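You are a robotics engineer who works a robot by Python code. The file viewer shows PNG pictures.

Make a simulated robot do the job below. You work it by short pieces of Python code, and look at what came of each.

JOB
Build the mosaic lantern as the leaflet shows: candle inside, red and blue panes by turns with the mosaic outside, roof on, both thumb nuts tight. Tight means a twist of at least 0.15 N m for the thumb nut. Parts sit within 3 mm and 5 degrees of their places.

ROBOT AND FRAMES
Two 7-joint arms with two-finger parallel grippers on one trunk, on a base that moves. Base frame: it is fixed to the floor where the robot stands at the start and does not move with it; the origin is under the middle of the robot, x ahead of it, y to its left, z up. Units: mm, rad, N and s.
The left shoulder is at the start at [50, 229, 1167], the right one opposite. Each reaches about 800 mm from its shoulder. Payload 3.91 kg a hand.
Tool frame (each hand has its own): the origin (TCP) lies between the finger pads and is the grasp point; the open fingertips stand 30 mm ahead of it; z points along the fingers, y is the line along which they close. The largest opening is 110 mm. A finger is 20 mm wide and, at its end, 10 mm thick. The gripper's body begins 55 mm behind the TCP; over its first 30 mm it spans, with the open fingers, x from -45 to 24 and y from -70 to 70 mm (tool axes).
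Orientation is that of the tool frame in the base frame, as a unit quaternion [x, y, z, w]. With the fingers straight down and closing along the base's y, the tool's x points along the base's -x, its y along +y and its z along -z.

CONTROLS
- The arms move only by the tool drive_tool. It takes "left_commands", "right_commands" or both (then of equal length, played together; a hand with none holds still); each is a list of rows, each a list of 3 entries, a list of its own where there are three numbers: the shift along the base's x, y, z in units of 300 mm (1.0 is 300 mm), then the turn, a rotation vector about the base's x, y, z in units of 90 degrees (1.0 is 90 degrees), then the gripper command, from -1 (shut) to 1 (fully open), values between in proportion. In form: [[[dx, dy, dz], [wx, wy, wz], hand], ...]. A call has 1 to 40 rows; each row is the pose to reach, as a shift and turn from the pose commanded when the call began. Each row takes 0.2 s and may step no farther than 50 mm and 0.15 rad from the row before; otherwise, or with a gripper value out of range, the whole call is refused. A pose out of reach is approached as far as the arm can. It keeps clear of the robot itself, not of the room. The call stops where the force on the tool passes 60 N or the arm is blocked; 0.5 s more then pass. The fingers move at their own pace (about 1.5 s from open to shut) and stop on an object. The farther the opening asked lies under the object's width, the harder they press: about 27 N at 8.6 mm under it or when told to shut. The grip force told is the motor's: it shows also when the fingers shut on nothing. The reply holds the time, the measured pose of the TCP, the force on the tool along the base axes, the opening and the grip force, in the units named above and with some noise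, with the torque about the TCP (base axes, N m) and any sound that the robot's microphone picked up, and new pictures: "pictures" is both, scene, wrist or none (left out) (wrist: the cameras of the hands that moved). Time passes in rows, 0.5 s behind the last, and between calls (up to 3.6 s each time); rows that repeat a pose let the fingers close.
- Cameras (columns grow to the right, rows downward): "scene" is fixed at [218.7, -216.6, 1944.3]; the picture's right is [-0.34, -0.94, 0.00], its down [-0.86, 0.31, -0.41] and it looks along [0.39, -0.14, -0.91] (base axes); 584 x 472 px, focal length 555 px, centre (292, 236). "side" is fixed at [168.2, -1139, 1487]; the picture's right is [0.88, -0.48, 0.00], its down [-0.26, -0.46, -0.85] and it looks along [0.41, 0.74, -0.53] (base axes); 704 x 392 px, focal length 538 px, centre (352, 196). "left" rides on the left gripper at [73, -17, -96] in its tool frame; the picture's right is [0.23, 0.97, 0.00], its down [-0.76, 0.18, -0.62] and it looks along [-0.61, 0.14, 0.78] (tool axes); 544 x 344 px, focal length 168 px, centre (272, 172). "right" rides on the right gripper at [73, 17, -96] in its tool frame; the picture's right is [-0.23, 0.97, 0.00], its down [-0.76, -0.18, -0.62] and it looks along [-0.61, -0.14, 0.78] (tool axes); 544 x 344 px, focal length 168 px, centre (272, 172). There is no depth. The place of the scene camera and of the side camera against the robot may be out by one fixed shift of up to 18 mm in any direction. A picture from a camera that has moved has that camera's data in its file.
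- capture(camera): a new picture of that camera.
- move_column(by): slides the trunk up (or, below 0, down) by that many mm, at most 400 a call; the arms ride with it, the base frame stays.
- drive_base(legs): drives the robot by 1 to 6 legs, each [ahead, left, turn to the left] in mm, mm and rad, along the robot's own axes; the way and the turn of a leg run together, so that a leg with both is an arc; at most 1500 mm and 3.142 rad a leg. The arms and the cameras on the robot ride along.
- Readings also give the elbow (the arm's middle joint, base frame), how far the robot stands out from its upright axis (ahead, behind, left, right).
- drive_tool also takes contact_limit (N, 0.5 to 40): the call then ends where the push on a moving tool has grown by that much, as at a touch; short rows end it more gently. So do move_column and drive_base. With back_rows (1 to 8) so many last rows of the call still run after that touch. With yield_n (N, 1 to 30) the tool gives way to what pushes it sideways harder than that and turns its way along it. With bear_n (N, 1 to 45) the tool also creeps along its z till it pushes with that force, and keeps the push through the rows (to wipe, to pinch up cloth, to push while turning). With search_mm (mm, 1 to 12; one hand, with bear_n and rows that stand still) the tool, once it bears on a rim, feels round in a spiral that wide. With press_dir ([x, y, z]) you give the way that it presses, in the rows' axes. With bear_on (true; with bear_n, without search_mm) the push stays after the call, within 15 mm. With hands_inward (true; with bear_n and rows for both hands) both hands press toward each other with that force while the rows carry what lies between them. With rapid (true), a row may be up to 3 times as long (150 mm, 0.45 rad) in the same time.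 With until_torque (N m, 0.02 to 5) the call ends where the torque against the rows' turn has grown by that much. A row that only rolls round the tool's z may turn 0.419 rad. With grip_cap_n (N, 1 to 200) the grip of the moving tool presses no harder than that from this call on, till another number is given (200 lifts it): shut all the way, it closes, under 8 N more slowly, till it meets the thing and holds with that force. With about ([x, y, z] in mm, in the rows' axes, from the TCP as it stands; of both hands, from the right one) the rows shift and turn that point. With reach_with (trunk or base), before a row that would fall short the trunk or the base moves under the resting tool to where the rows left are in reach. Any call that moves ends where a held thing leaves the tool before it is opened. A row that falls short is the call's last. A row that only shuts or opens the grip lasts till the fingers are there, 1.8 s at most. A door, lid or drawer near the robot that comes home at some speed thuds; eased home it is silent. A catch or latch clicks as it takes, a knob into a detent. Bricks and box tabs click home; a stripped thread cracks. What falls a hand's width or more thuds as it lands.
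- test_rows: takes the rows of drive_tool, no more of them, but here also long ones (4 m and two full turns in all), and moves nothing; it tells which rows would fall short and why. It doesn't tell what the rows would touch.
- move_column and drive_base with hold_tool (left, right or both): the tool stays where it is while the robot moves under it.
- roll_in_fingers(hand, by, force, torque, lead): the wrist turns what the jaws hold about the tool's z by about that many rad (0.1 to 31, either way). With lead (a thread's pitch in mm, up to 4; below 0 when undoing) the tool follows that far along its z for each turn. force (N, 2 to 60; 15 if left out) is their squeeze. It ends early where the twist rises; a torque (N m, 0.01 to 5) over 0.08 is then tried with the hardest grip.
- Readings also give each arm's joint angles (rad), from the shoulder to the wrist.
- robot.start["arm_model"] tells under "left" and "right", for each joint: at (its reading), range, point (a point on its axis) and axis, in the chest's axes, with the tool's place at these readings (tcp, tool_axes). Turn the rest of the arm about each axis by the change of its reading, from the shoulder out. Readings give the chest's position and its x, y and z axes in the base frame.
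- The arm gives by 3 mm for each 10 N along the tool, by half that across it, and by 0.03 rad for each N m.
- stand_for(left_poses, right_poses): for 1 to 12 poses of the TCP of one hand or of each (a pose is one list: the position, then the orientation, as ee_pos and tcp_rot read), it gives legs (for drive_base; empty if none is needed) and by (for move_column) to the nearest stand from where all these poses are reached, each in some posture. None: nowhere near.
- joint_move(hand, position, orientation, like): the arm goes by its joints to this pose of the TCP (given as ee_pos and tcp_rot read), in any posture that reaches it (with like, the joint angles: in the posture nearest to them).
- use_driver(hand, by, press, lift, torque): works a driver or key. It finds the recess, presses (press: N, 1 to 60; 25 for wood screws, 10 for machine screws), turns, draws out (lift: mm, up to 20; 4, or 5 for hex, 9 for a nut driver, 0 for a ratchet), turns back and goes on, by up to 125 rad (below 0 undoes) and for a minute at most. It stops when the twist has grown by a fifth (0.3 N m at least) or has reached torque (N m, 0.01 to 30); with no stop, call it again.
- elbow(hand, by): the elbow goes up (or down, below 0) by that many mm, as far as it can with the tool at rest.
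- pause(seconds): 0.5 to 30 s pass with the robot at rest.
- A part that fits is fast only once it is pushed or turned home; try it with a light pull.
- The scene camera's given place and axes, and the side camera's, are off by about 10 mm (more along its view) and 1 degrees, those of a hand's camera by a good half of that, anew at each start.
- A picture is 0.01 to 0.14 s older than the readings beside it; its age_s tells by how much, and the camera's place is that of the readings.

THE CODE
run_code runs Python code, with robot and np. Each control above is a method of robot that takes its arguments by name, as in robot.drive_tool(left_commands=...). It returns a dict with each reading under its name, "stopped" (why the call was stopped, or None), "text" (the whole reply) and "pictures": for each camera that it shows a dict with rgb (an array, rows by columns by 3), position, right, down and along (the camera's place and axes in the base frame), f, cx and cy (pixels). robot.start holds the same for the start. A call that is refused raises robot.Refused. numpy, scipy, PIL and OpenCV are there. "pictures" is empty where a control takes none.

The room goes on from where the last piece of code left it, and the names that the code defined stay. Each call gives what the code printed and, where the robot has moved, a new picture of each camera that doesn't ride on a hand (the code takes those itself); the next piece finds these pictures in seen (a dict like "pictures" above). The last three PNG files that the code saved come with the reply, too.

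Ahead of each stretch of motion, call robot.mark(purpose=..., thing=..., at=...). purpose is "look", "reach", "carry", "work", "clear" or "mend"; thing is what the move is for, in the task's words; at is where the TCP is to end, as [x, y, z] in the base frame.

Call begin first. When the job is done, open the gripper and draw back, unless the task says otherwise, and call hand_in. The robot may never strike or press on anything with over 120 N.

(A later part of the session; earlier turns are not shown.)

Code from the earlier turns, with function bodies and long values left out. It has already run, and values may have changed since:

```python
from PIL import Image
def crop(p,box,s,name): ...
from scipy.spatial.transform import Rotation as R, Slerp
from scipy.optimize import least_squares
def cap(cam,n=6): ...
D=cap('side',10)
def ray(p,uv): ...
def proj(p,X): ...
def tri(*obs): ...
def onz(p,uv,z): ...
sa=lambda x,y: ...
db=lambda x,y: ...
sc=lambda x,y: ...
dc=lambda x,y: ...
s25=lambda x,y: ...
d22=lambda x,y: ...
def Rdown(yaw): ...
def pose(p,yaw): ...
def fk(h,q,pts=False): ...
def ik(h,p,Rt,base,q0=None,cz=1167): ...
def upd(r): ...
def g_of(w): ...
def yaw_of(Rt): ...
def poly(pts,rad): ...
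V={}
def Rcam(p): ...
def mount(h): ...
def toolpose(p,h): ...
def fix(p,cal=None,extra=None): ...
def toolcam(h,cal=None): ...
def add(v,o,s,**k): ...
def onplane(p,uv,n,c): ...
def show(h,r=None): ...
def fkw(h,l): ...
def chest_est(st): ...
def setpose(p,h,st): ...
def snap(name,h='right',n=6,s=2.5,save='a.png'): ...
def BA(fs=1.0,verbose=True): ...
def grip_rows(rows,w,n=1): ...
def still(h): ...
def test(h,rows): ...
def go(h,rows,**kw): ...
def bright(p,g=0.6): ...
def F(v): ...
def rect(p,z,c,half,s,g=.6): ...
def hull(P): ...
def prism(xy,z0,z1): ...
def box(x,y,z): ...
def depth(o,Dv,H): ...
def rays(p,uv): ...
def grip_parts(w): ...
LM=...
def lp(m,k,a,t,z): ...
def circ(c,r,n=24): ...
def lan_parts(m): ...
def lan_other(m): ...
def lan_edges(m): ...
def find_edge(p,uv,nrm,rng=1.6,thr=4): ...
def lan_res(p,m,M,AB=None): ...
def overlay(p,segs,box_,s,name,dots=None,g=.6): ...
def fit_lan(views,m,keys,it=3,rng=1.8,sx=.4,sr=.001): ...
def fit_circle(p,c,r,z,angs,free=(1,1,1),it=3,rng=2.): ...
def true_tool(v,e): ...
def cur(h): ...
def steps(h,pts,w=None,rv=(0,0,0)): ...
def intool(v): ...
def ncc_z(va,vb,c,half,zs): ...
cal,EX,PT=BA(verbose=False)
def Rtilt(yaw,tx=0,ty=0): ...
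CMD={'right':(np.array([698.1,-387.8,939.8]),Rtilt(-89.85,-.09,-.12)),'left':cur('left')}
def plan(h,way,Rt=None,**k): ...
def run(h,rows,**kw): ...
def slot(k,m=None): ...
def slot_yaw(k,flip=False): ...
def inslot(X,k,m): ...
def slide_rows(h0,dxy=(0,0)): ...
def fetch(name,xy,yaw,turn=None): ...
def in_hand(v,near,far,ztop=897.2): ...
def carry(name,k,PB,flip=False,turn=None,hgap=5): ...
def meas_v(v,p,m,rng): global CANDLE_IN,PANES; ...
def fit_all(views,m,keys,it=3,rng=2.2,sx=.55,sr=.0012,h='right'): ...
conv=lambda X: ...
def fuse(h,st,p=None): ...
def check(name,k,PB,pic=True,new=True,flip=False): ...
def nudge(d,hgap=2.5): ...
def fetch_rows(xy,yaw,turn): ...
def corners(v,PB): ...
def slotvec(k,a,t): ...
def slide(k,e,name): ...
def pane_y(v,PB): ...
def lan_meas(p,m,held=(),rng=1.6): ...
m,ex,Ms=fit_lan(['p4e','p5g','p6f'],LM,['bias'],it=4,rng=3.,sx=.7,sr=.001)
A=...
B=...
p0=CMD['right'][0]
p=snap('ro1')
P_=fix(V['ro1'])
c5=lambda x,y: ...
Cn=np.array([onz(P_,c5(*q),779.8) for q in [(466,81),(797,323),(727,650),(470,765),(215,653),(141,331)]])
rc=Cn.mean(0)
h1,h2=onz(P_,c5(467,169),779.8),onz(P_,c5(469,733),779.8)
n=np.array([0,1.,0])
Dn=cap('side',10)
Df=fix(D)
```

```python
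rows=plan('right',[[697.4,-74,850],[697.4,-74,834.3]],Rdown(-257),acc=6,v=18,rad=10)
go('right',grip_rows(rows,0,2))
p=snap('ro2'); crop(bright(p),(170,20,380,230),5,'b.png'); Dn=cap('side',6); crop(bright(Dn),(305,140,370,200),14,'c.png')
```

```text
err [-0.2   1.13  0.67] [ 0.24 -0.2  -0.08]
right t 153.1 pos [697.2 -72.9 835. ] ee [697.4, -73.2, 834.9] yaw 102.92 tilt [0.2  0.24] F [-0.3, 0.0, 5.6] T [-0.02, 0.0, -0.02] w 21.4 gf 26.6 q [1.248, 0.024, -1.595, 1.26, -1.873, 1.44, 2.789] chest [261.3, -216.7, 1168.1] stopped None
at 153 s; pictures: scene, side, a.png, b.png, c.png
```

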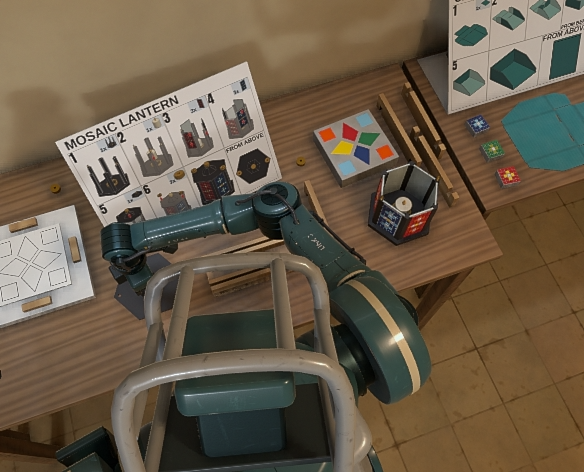

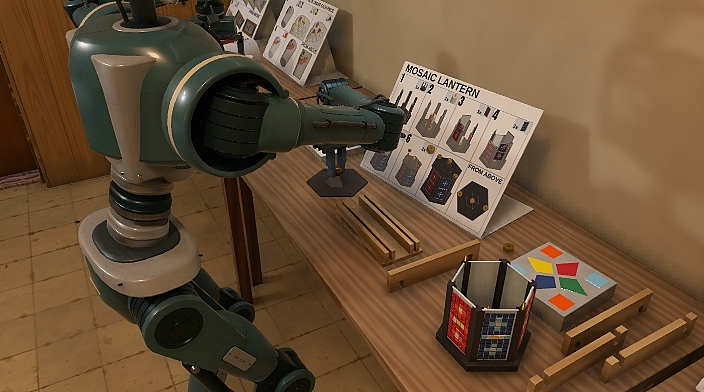

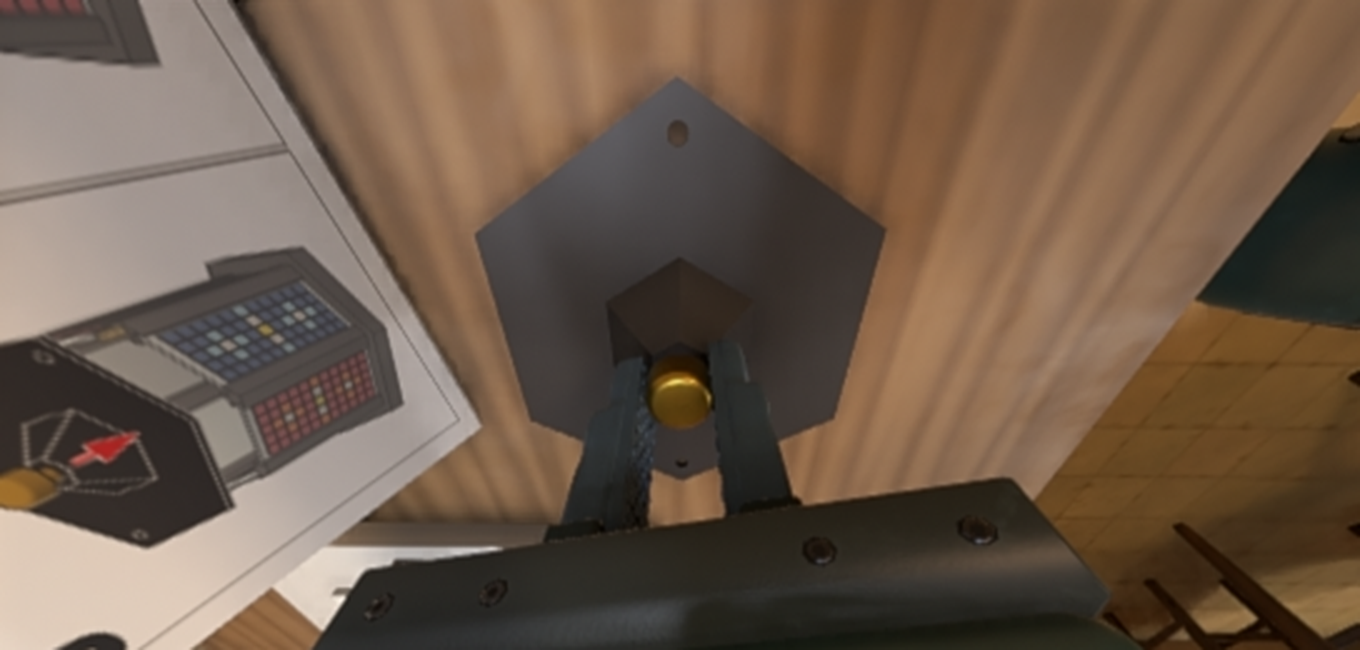

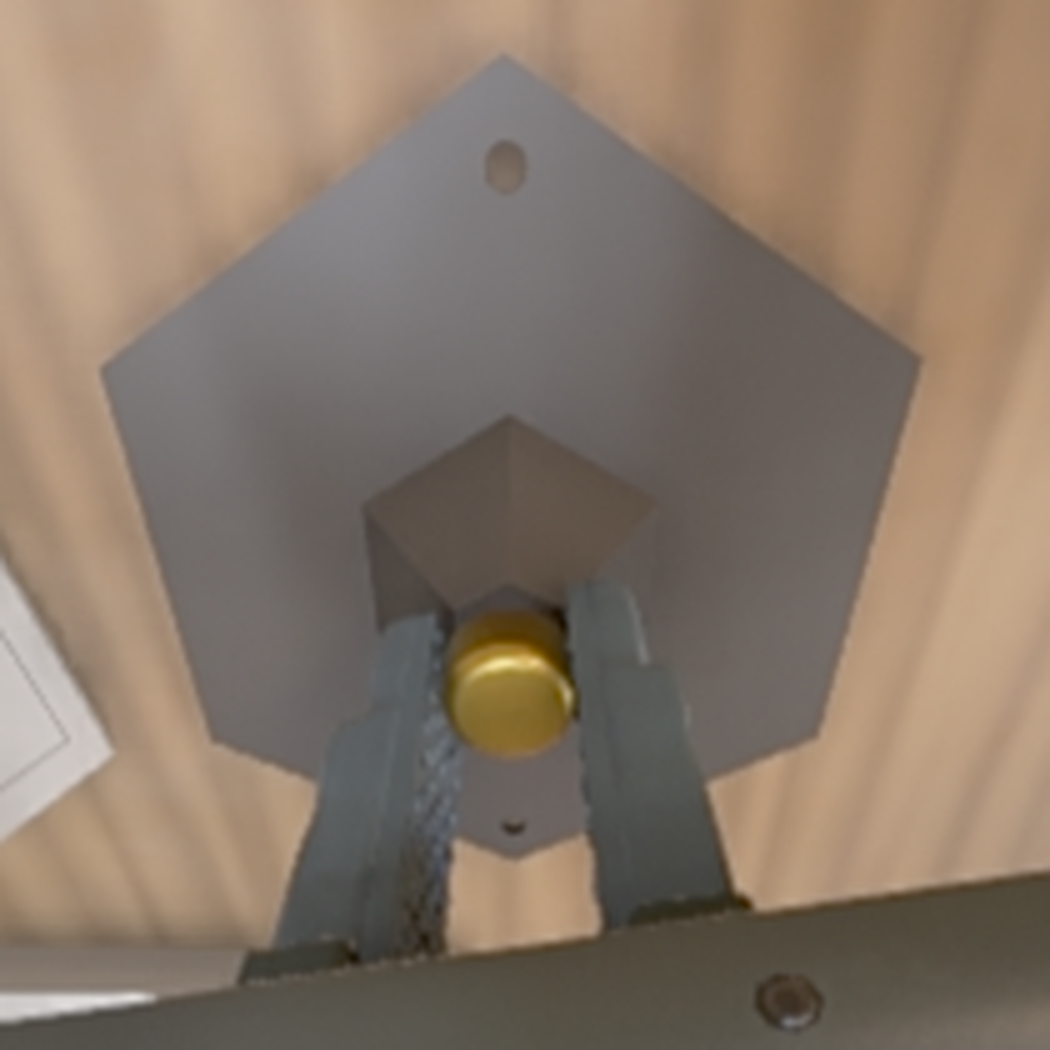

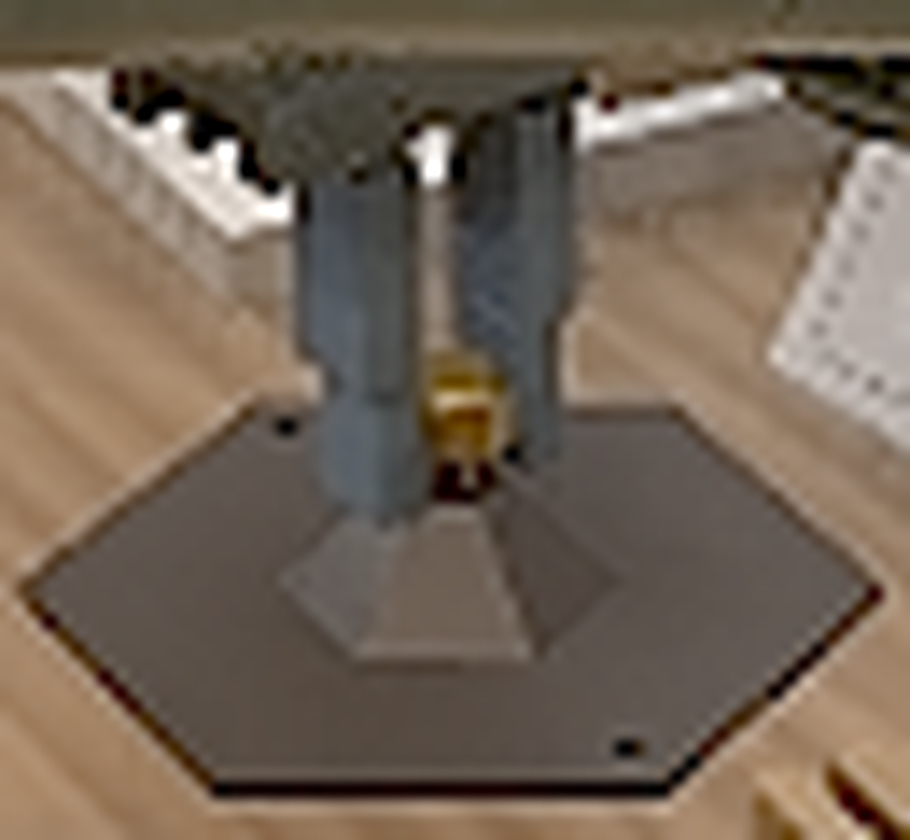

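```python
RR=79.7
def roof_pts(x,r,ang):
    a=np.radians(np.atleast_1d(ang)); return x[:3]+R.from_rotvec(x[3:]).apply(np.c_[r*np.cos(a),r*np.sin(a),0*a])
def fit_roof(v,x):
    P_=intool(v); x=np.array(x,float); rng=3.; tt=np.linspace(.06,.94,24); Hg=[hull(q) for q in grip_parts(V[v]['w'])]
    def pts(x): C=roof_pts(x,RR,np.arange(7)*60); return (C[:-1,None]+(C[1:]-C[:-1])[:,None]*tt[None,:,None]).reshape(-1,3),np.repeat(C[1:]-C[:-1],len(tt),0)
    for _ in range(4):
        X,T=pts(x); uv=proj(P_,X); d=proj(P_,X+1e-3*T)-uv; d/=np.linalg.norm(d,axis=1)[:,None]; nr=np.c_[-d[:,1],d[:,0]]
        dd,g,ok=find_edge(P_,uv,nr,rng,8); rng=max(1.2,rng*.6)
        for s in(-3,0,3): ok&=~np.isfinite(depth(P_['position'],rays(P_,uv+s*nr),Hg))
        q=(uv+nr*dd[:,None])[ok]; s=least_squares(lambda y:((proj(P_,pts(y)[0][ok])-q)*nr[ok]).sum(1),x,loss='soft_l1',f_scale=.2,x_scale='jac'); x=s.x
    print('roof',x[:3].round(2),np.degrees(x[3:]).round(2),ok.sum(),'rms %.2f'%s.fun.std()); return x
xr=fit_roof('ro2',[1,0,54.5,0,0,np.radians(12)])
t,Rt=cur('right'); print(t+Rt.apply(roof_pts(xr,67.1,[0,180])))
SA,SB=np.array([669.6,-607.2,919.6]),np.array([672.1,-741.4,919.6]); SC=(SA+SB)/2
def roof_pose(xr,gap):
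    """tool pose that puts the plate level, its underside gap over the stud tips"""
    ex_=(SB-SA)/np.linalg.norm(SB-SA); ez=np.array([0,0,-1.]); Rw=R.from_matrix(np.c_[ex_,np.cross(ez,ex_),ez])*R.from_rotvec(xr[3:]).inv()
    return SC+[0,0,gap+3]-Rw.apply(xr[:3]),Rw
tgt,Rw=roof_pose(xr,7); print(tgt,yaw_of(Rw),np.degrees(Rw.apply([0,0,1])[:2]))
robot.mark(purpose='carry',thing='roof',at=[tgt[0],tgt[1],965])
p0=CMD['right'][0]
go('right',plan('right',[[p0[0],p0[1],900],[690,-300,1004],[tgt[0],tgt[1],1004],tgt],Rw,rad=[40,100,16],rspan=(.2,.9),acc=4,v=34))
p=snap('ro3'); crop(bright(p),(240,20,305,85),12,'b.png'); Dn=cap('side',6); crop(bright(Dn),(420,200,570,380),6,'c.png')
xr=fit_roof('ro3',xr)
```

```text
roof [ 2.07  0.08 53.25] [-0.29  0.25 12.09] 115 rms 0.07
[[ 698.73307909 -141.7752629   781.76053424]
 [ 696.79922627   -7.58922585  781.67293718]]
[ 670.21818684 -672.52406588  982.85758695] 103.15777251392205 [0.25656372 0.28274254]
  err [ 0.    0.62 -0.72] [-0.04  0.05 -0.19]
right t 159.0 pos [ 670.2 -671.9  982.1] ee [670.6, -671.5, 981.2] yaw 102.96 tilt [0.21 0.25] F [0.5, -0.7, -3.2] T [0.01, 0.01, 0.02] w 21.4 gf 27.1 q [1.306, 1.749, -1.33, 1.855, -1.529, 1.534, 1.641] chest [262.9, -215.8, 1167.7] stopped None
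roof [ 2.02 -0.09 53.31] [-0.2   0.27 11.89] 102 rms 0.21
at 159 s; pictures: scene, side, a.png, b.png, c.png
```

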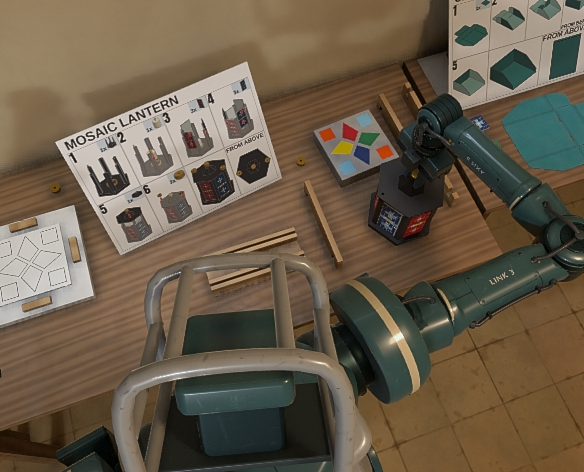

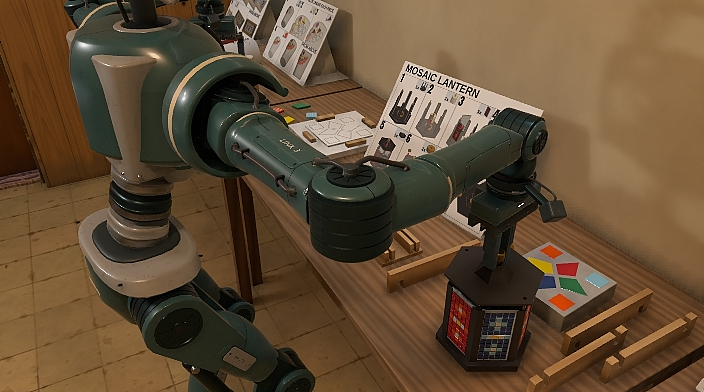

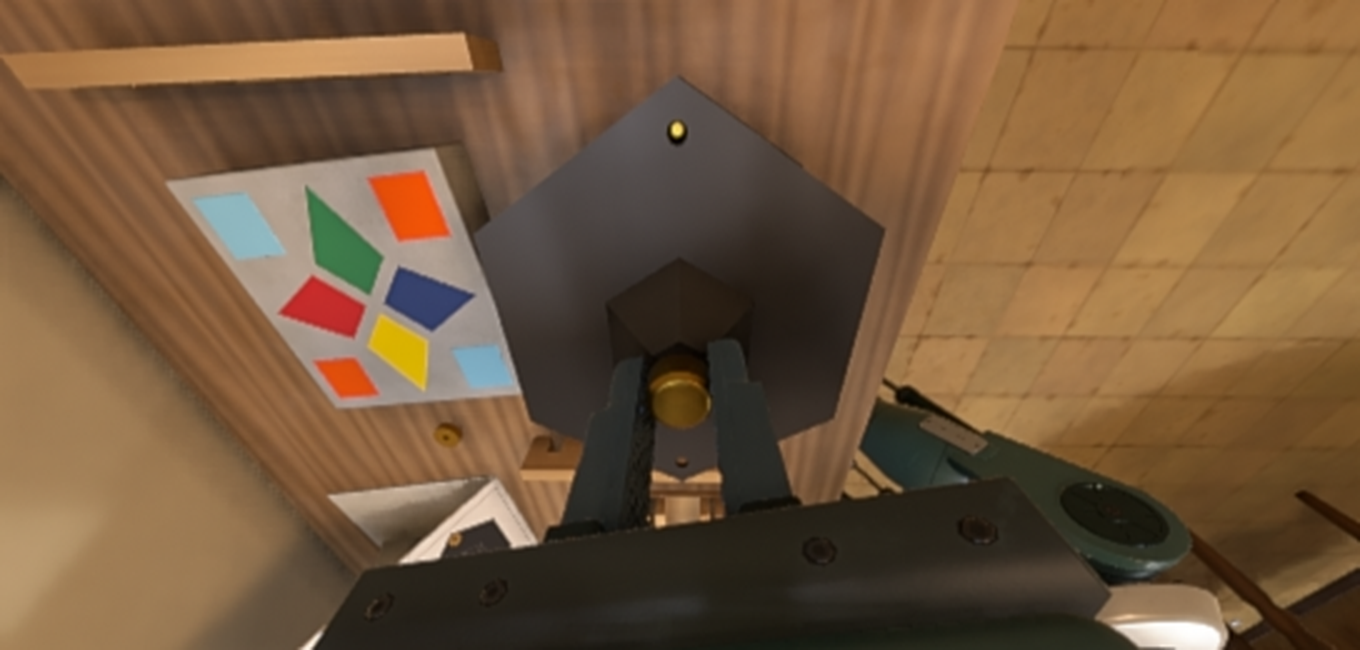

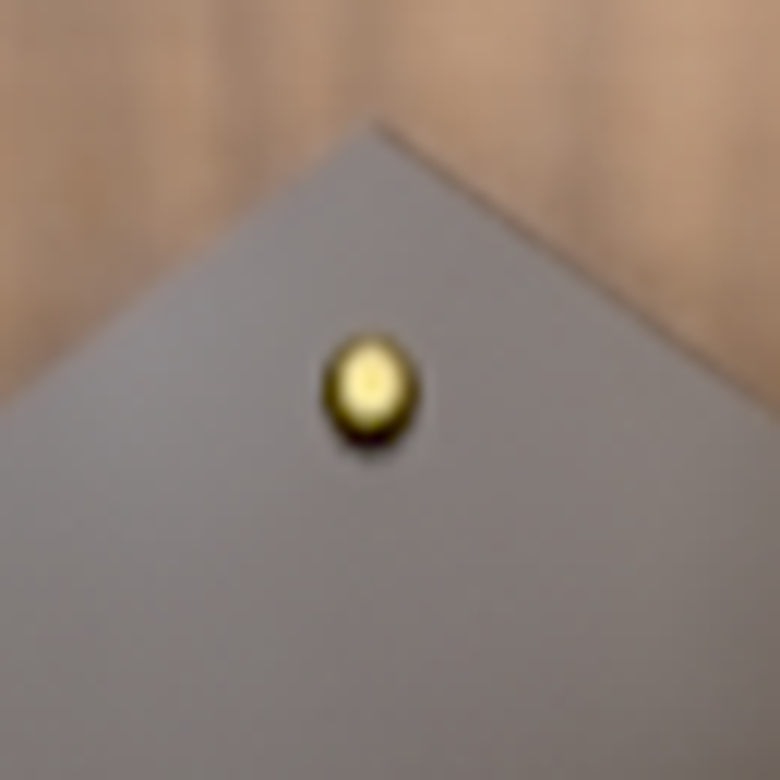

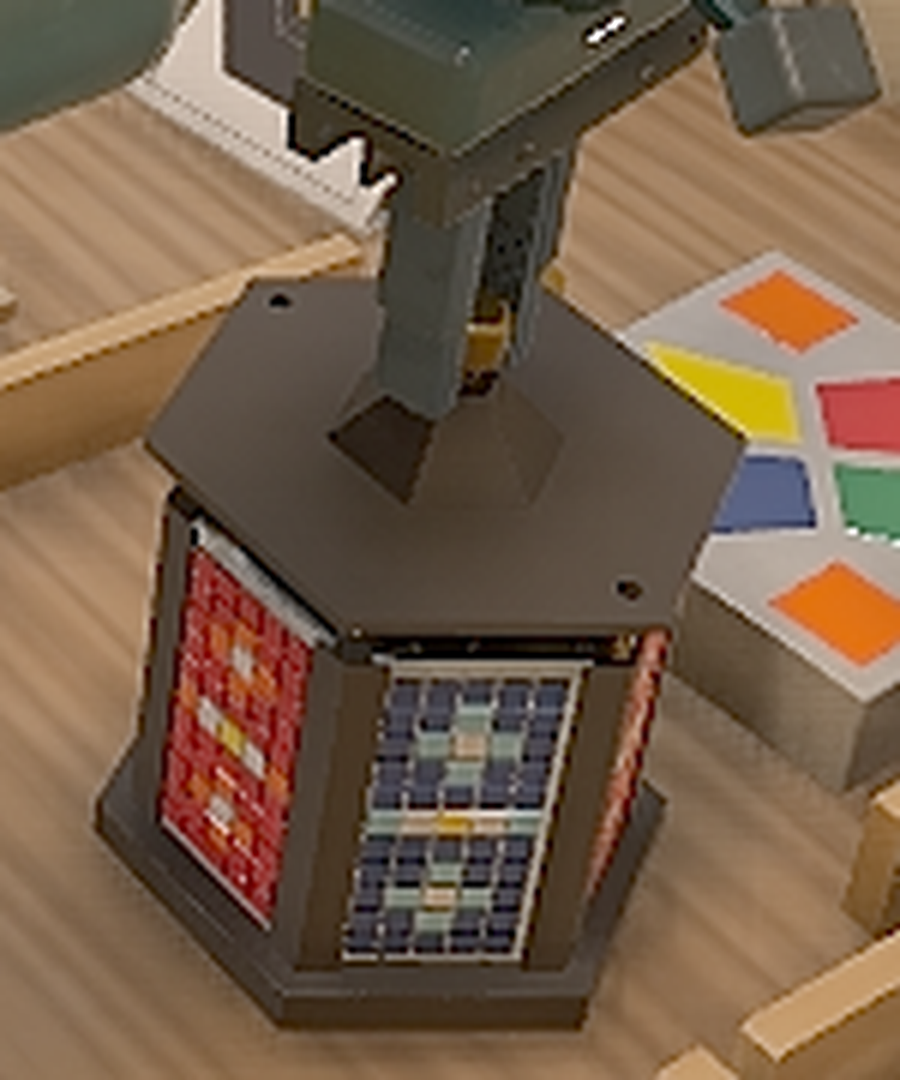

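```python
t,Rt=cur('right'); print(t+Rt.apply(roof_pts(xr,67.1,[0,180]))-[SB,SA])
zs=[2,4,5.3,6.6,8,9.5,11.5,13.5,15,16.3,17.6,18.9,20.2,21.5,22.5]
r=go('right',steps('right',[[0,-.3,-z] for z in zs]),contact_limit=5.5)
p=snap('ro4'); crop(bright(p),(170,20,380,230),5,'b.png'); Dn=cap('side',6); crop(bright(Dn),(420,200,570,380),6,'c.png')
xr2=fit_roof('ro4',xr)
```

```text
[[0.11485754 0.69533444 9.27829492]
 [0.09816328 0.67168738 9.16621328]]
right t 162.3 pos [ 670.5 -673.   965.5] ee [670.2, -673.2, 965.1] yaw 103.03 tilt [0.17 0.2 ] F [0.5, 0.4, -2.7] T [-0.05, 0.04, 0.0] w 21.4 gf 26.8 q [1.276, 1.745, -1.358, 1.85, -1.541, 1.478, 1.637] chest [262.8, -215.7, 1167.7] stopped stopped in row 14 (right hand): the force on the tool changed by as much as was asked; the commanded pose now lies on the row's line, as far along as the tool got
roof [ 2.09 -0.   53.13] [-0.15  0.32 11.95] 92 rms 0.15
at 162 s; pictures: scene, side, a.png, b.png, c.png
```

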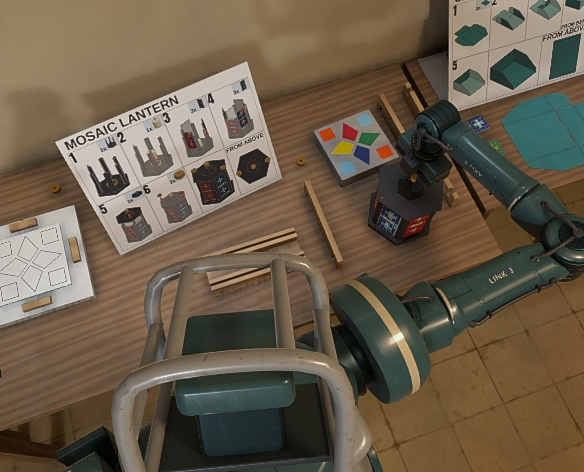

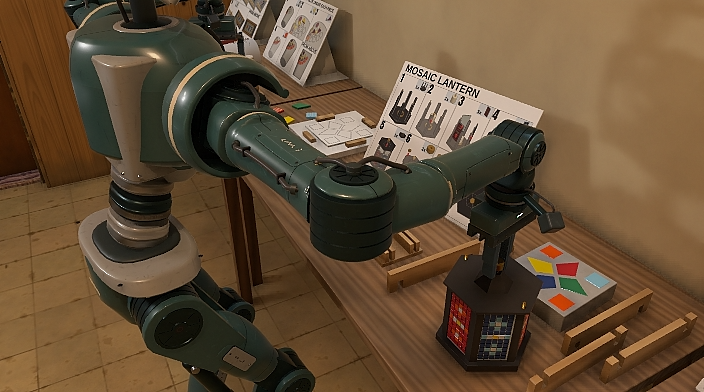

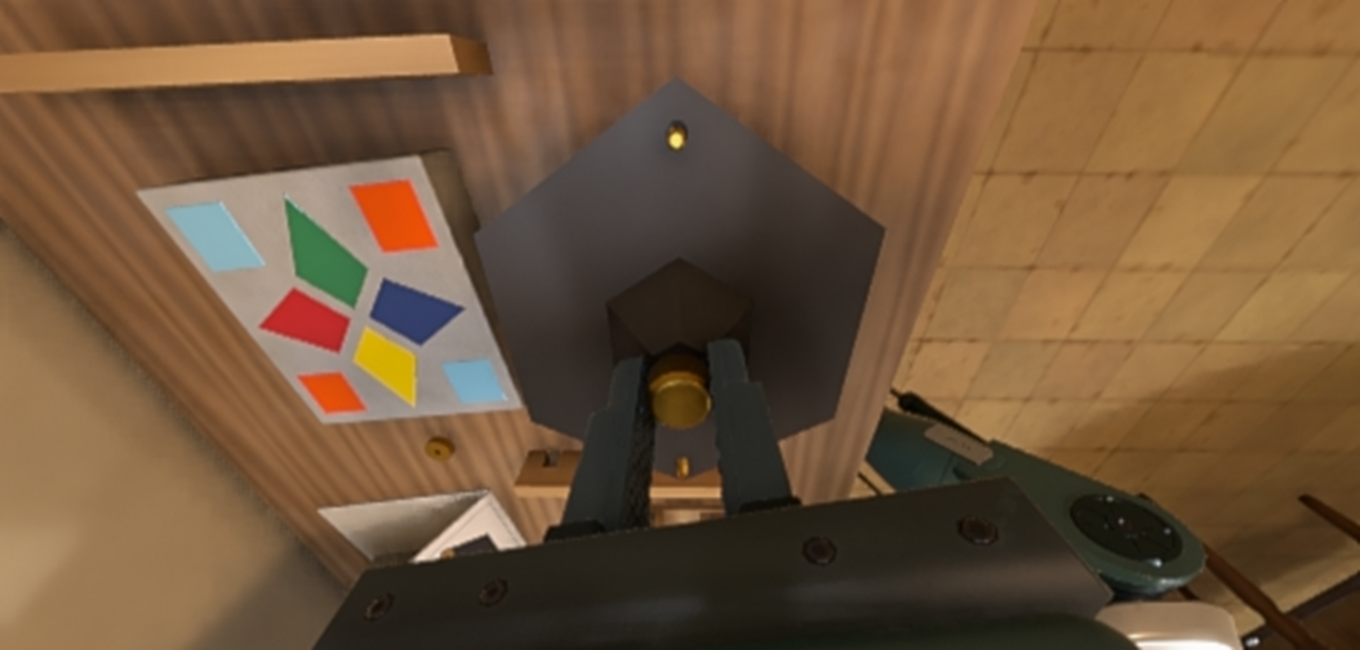

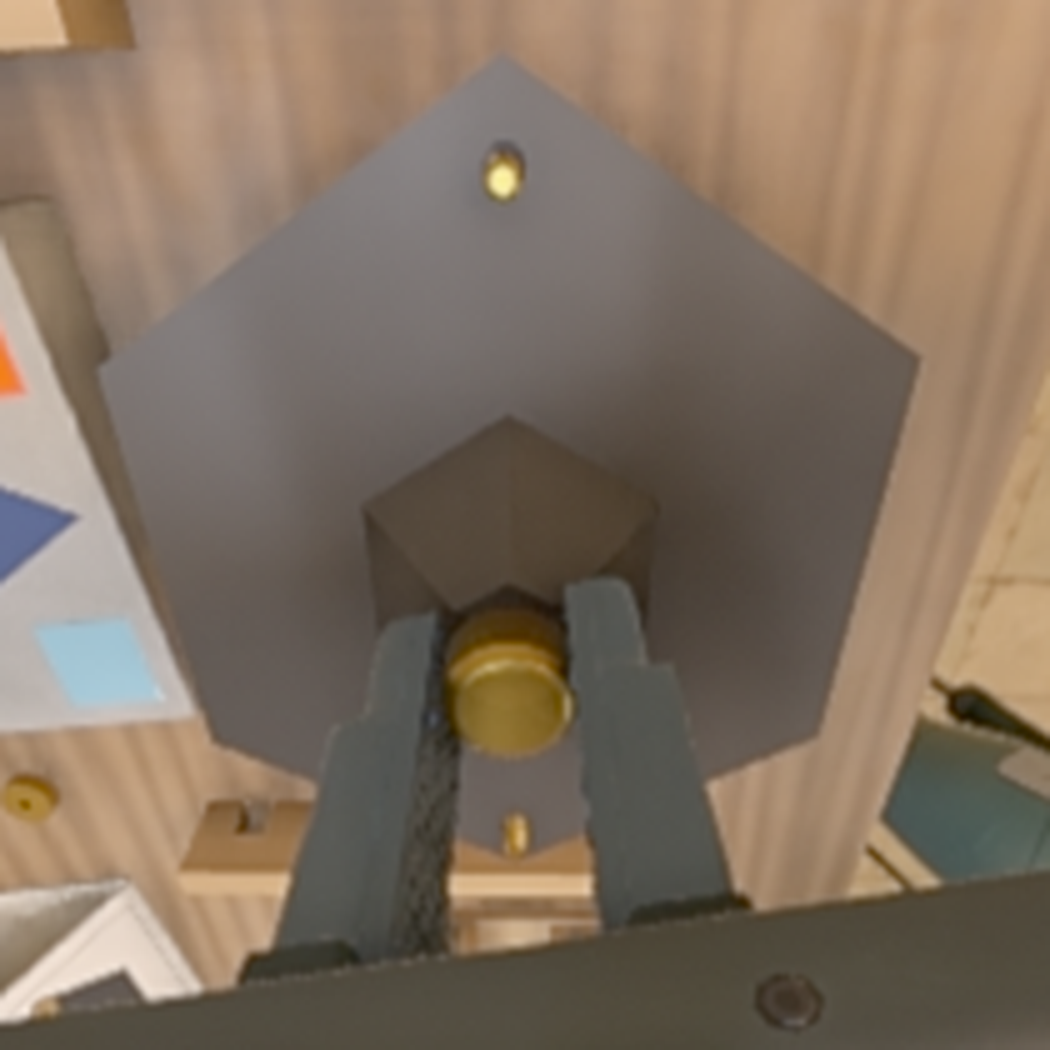

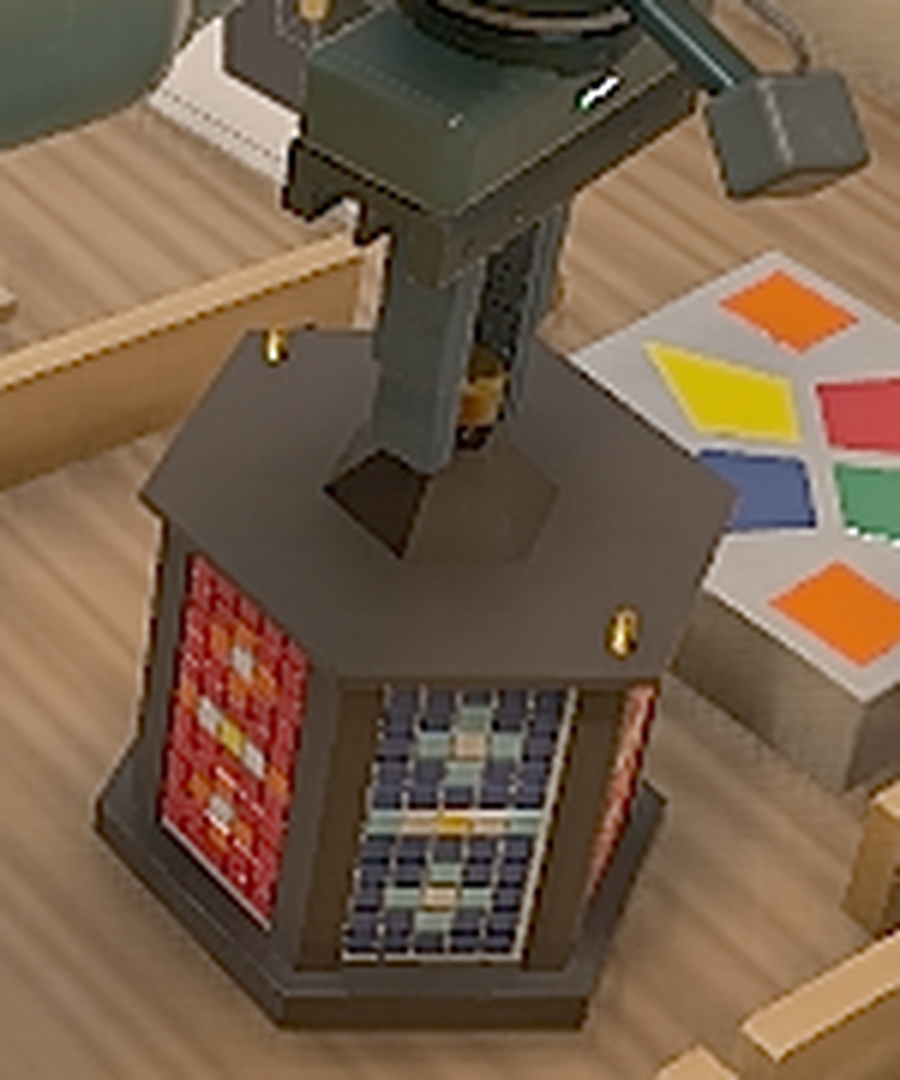

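```python
p0=CMD['right'][0]
robot.mark(purpose='clear',thing='roof',at=list(p0))
go('right',steps('right',[[0,0,0]],w=40))
snap('ro5',save=None)
robot.mark(purpose='reach',thing='first thumb nut',at=[884.6,-503.8,809])
go('right',plan('right',[[p0[0],p0[1],1012],[800,-565,1012],[884.6,-503.8,930],[884.6,-503.8,845]],Rdown(-262),rad=[18,60,45],rspan=(.1,.7),acc=7,v=36))
p=snap('n1'); crop(bright(p),(230,100,320,180),11,'b.png'); Dn=cap('side',6); crop(bright(Dn),(470,180,550,270),11,'c.png')
```

```text
err [ 0.59 -0.22  0.42] [-0.12  0.05 -0.12]
right t 162.9 pos [ 670.8 -673.   965.9] ee [670.4, -673.3, 965.2] yaw 103.04 tilt [0.21 0.17] F [0.5, 0.0, -0.4] T [0.03, -0.01, 0.0] w 40.4 gf 0.0 q [1.276, 1.745, -1.356, 1.85, -1.541, 1.478, 1.637] chest [262.8, -215.6, 1167.8] stopped None
  err [-0.09  0.06 -0.93] [ 0.04 -0.06  0.13]
right t 166.5 pos [ 884.5 -503.7  844.1] ee [884.0, -503.5, 843.9] yaw 98.13 tilt [0.06 0.04] F [-0.2, -0.3, -0.3] T [0.0, 0.04, -0.02] w 40.4 gf 0.2 q [1.189, 0.796, -1.318, 1.012, -1.782, 1.408, 1.813] chest [261.6, -216.2, 1168.7] stopped None
at 167 s; pictures: scene, side, a.png, b.png, c.png
```

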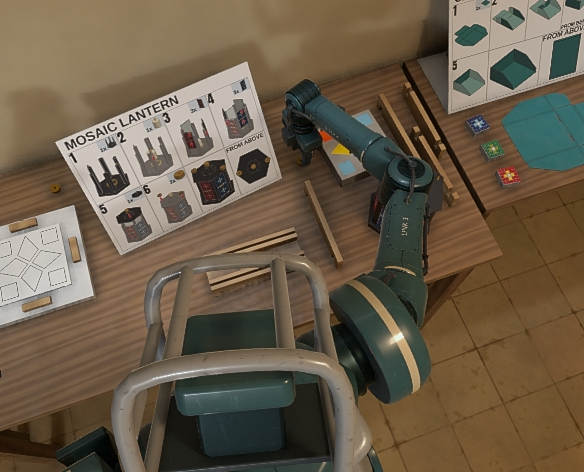

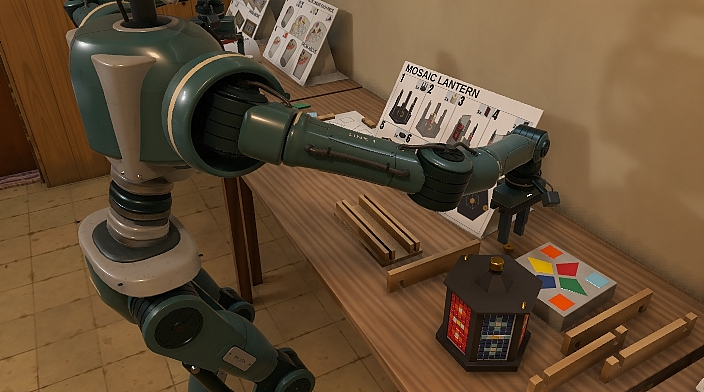

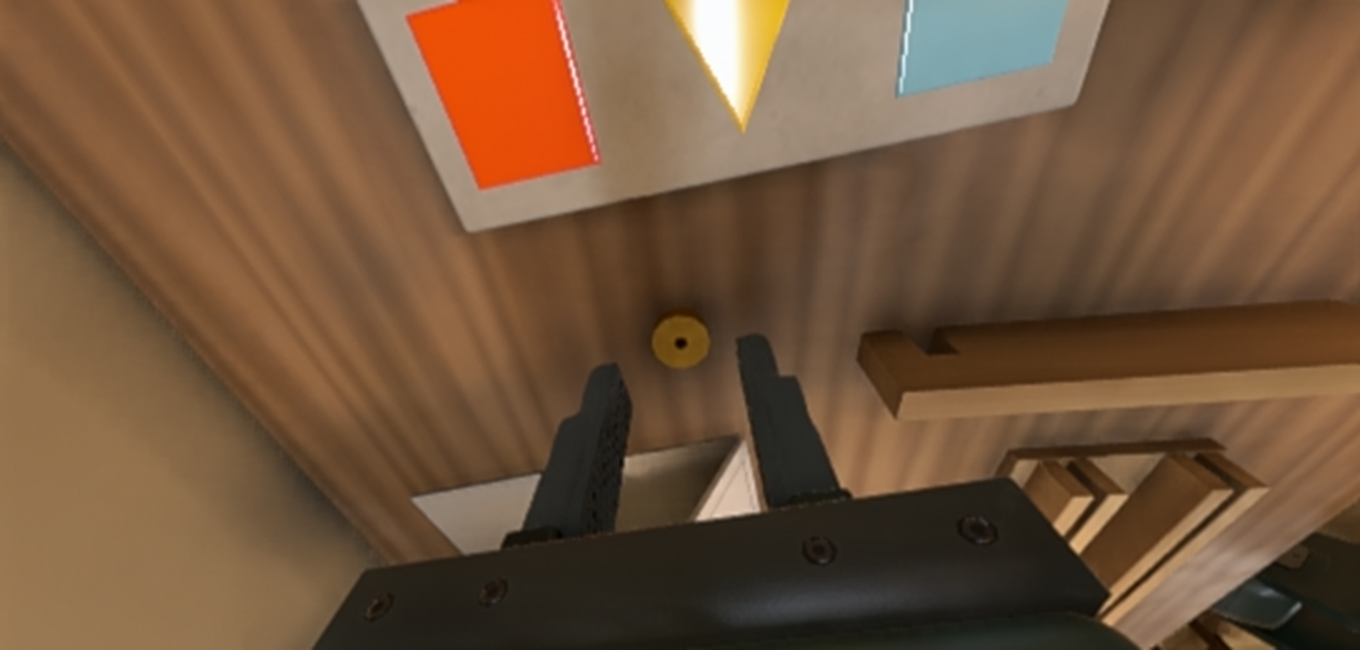

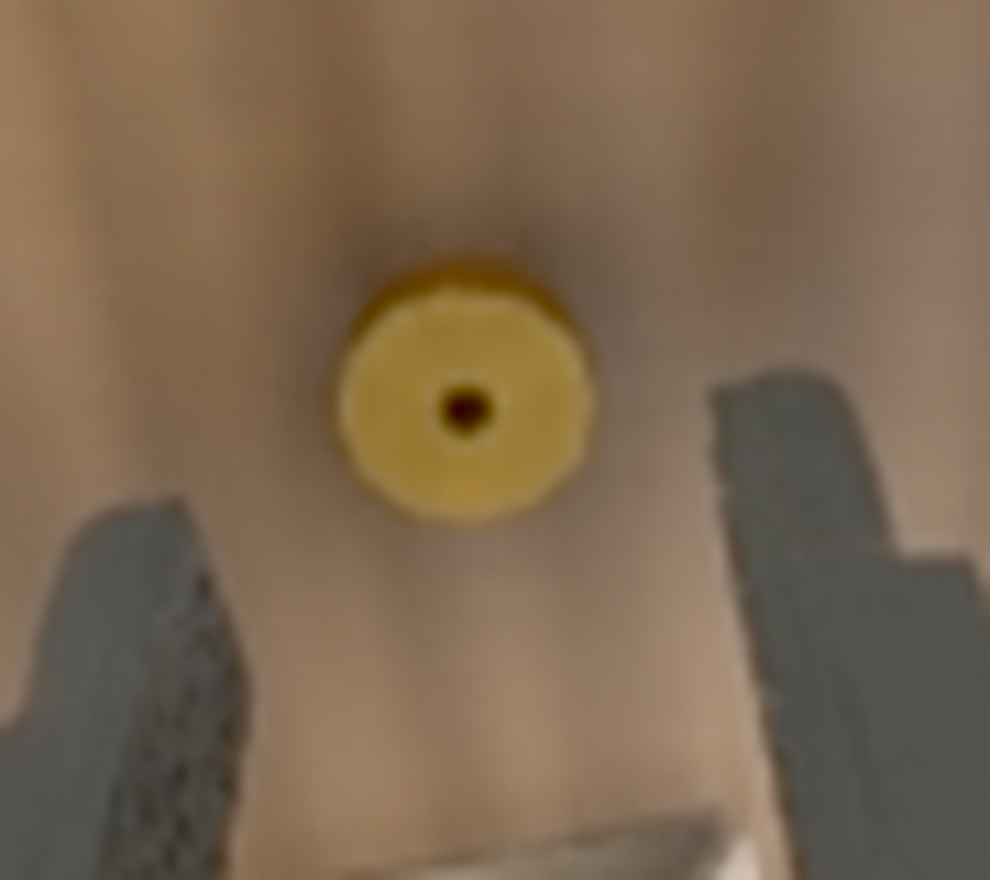

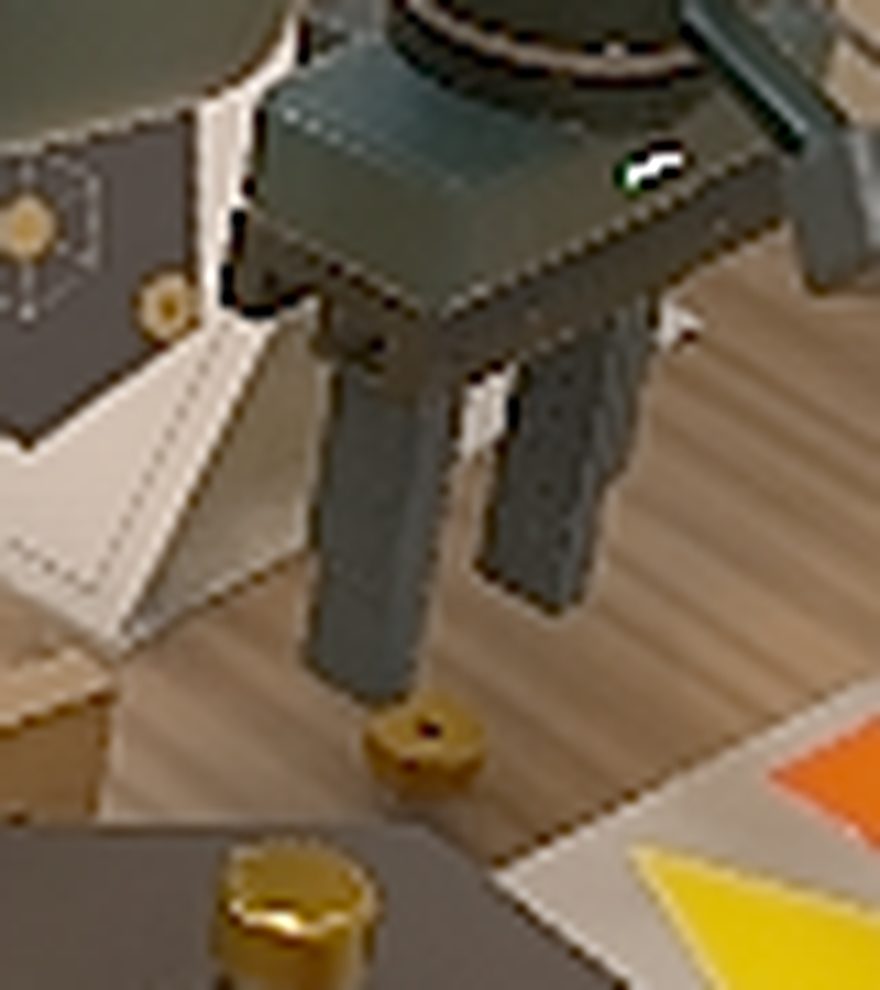

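```python
P_=fix(V['n1']); c11=lambda x,y:(230+x/11,100+y/11)
nc,_=tri((P_,c11(465,409)),(F('p2e'),s25(176,148)),(F('p4e'),s25(1269,351)),(fix(V['p1b']),s25(1028,413)),(fix(V['p1a']),s25(986,373))); print(nc,_)
nc=onz(P_,c11(465,409),789.3); print(nc,np.linalg.norm(onz(P_,c11(337,405),789.3)-onz(P_,c11(594,405),789.3)))
t,Rt=cur('right'); d=nc-t; print(d)
zs=[4,9,14,19,24,28,31,33,34.5,35.7,36.9,38,39,40]
rows=steps('right',[[d[0],d[1],-z] for z in zs])
r=go('right',rows,contact_limit=3)
p=snap('n2'); crop(bright(p),(230,110,320,190),11,'b.png')
```

```text
[ 884.7 -503.5  789.9] [0.5, 0.5, 0.8, 0.8, 0.9]
[ 884.86154481 -503.74922939  789.3       ] 23.349819166058687
[ 3.49320713e-01 -1.13039252e-02 -5.47683777e+01]
right t 169.5 pos [ 884.7 -504.   809.5] ee [885.0, -503.9, 810.5] yaw 98.18 tilt [-0.    0.02] F [0.6, -0.7, 0.2] T [0.01, 0.04, 0.0] w 40.4 gf 0.0 q [1.138, 0.754, -1.326, 0.935, -1.789, 1.34, 1.78] chest [261.6, -216.2, 1168.6] stopped stopped in row 13 (right hand): the force on the tool changed by as much as was asked; the commanded pose now lies on the row's line, as far along as the tool got
at 170 s; pictures: scene, side, a.png, b.png
```

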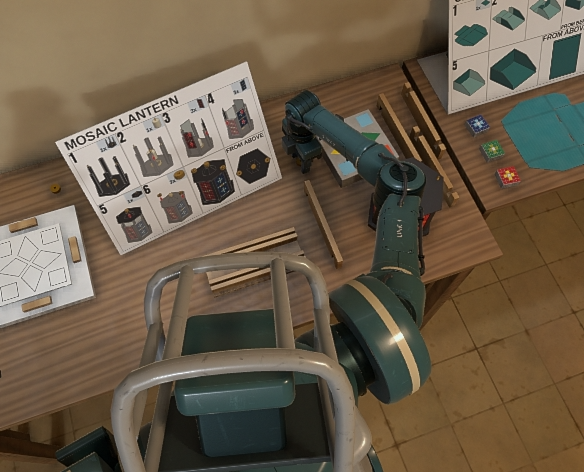

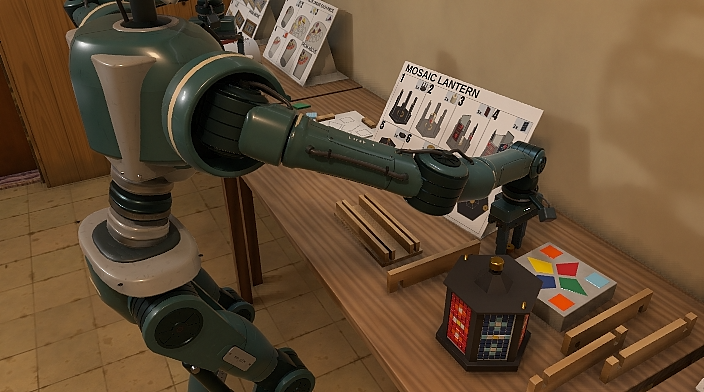

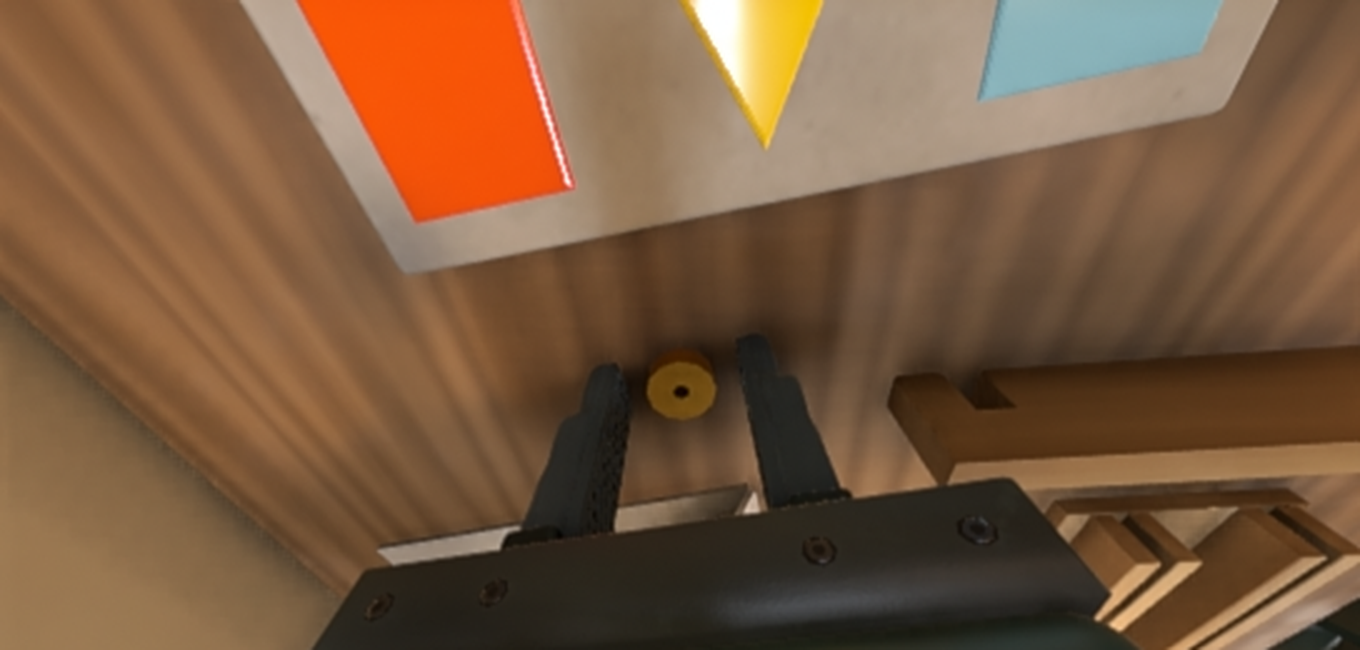

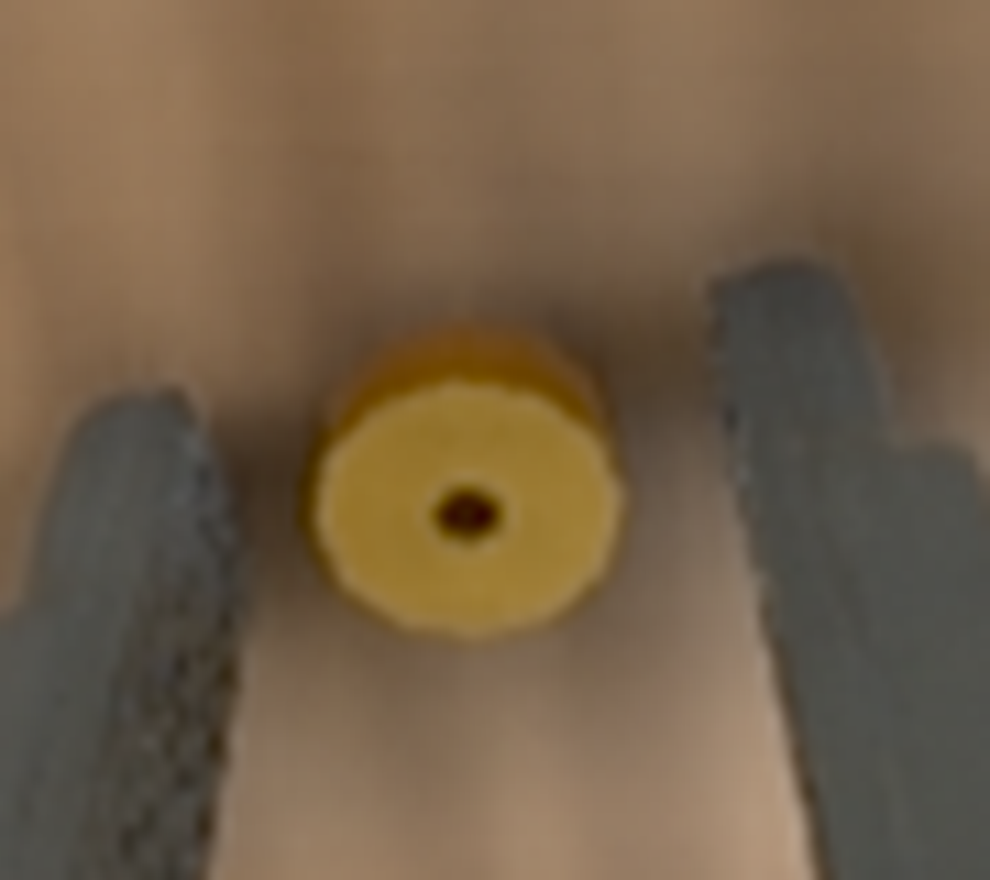

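```python
c12=lambda x,y:(230+x/11,110+y/11)
def blob(p,uv,r=4,dark=True):
    I=p['rgbf'][...,:2].mean(-1); uv=np.array(uv,float); yy,xx=np.mgrid[:I.shape[0],:I.shape[1]]+.5
    for _ in range(4):
        M=np.hypot(xx-uv[0],yy-uv[1])<r; v=I[M]; v=-v if dark else v; w=np.clip(v-(v.min()+.35*(v.max()-v.min())),0,.35*(v.max()-v.min())); uv=np.array([w@xx[M],w@yy[M]])/w.sum()
    return uv
u1,u2=blob(V['n1'],c11(465,409)),blob(V['n2'],c12(467,513)); print(u1,u2)
print(tri((fix(V['n1']),u1),(fix(V['n2']),u2)), tri((fix(V['n1']),u1),(fix(V['n2']),u2),(F('p2e'),blob(V['p2e'],s25(176,148))),(F('p4e'),s25(1269,351)),(fix(V['p1b']),s25(1028,413)),(fix(V['p1a']),s25(986,373)),(fix(V['p4a']),s25(1143,399))))
for z in(19,20,21): print(z,onplane(intool('n2'),u2,[0,0,1],z).round(2))
for r_ in(11.3,11.5,11.7,11.9): print(r_,fit_circle(fix(V['n1']),(884.8,-503.7),r_,789.5,np.arange(0,360,5)),fit_circle(fix(V['n2']),(884.8,-503.7),r_,789.5,np.arange(0,360,5)))
Image.fromarray(rect(fix(V['n2']),789.5,(884.8,-503.7),18,25)).save('a.png')
```

```text
[272.35201336 137.31842799] [272.5290688 156.8273641]
(array([ 884.8, -503.5,  789.2]), [0.0, 0.0]) (array([ 884.6, -503.6,  790.1]), [0.4, 0.4, 0.2, 0.7, 1.1, 0.8, 0.9])
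19 [ 0.37  0.08 19.  ]
20 [-0.28 -0.07 20.  ]
21 [-0.93 -0.22 21.  ]
11.3 (array([ 884.75, -504.36,  790.69]), np.int64(72), np.float64(0.09)) (array([ 884.64, -504.86,  791.25]), np.int64(72), np.float64(0.1))
11.5 (array([ 884.87, -502.99,  788.02]), np.int64(72), np.float64(0.09)) (array([ 884.75, -503.5 ,  789.2 ]), np.int64(72), np.float64(0.1))
11.7 (array([ 884.99, -501.61,  785.34]), np.int64(72), np.float64(0.09)) (array([ 884.86, -502.13,  787.14]), np.int64(72), np.float64(0.1))
11.9 (array([ 885.11, -500.24,  782.67]), np.int64(72), np.float64(0.09)) (array([ 884.97, -500.76,  785.09]), np.int64(72), np.float64(0.1))
at 170 s; pictures: a.png
```

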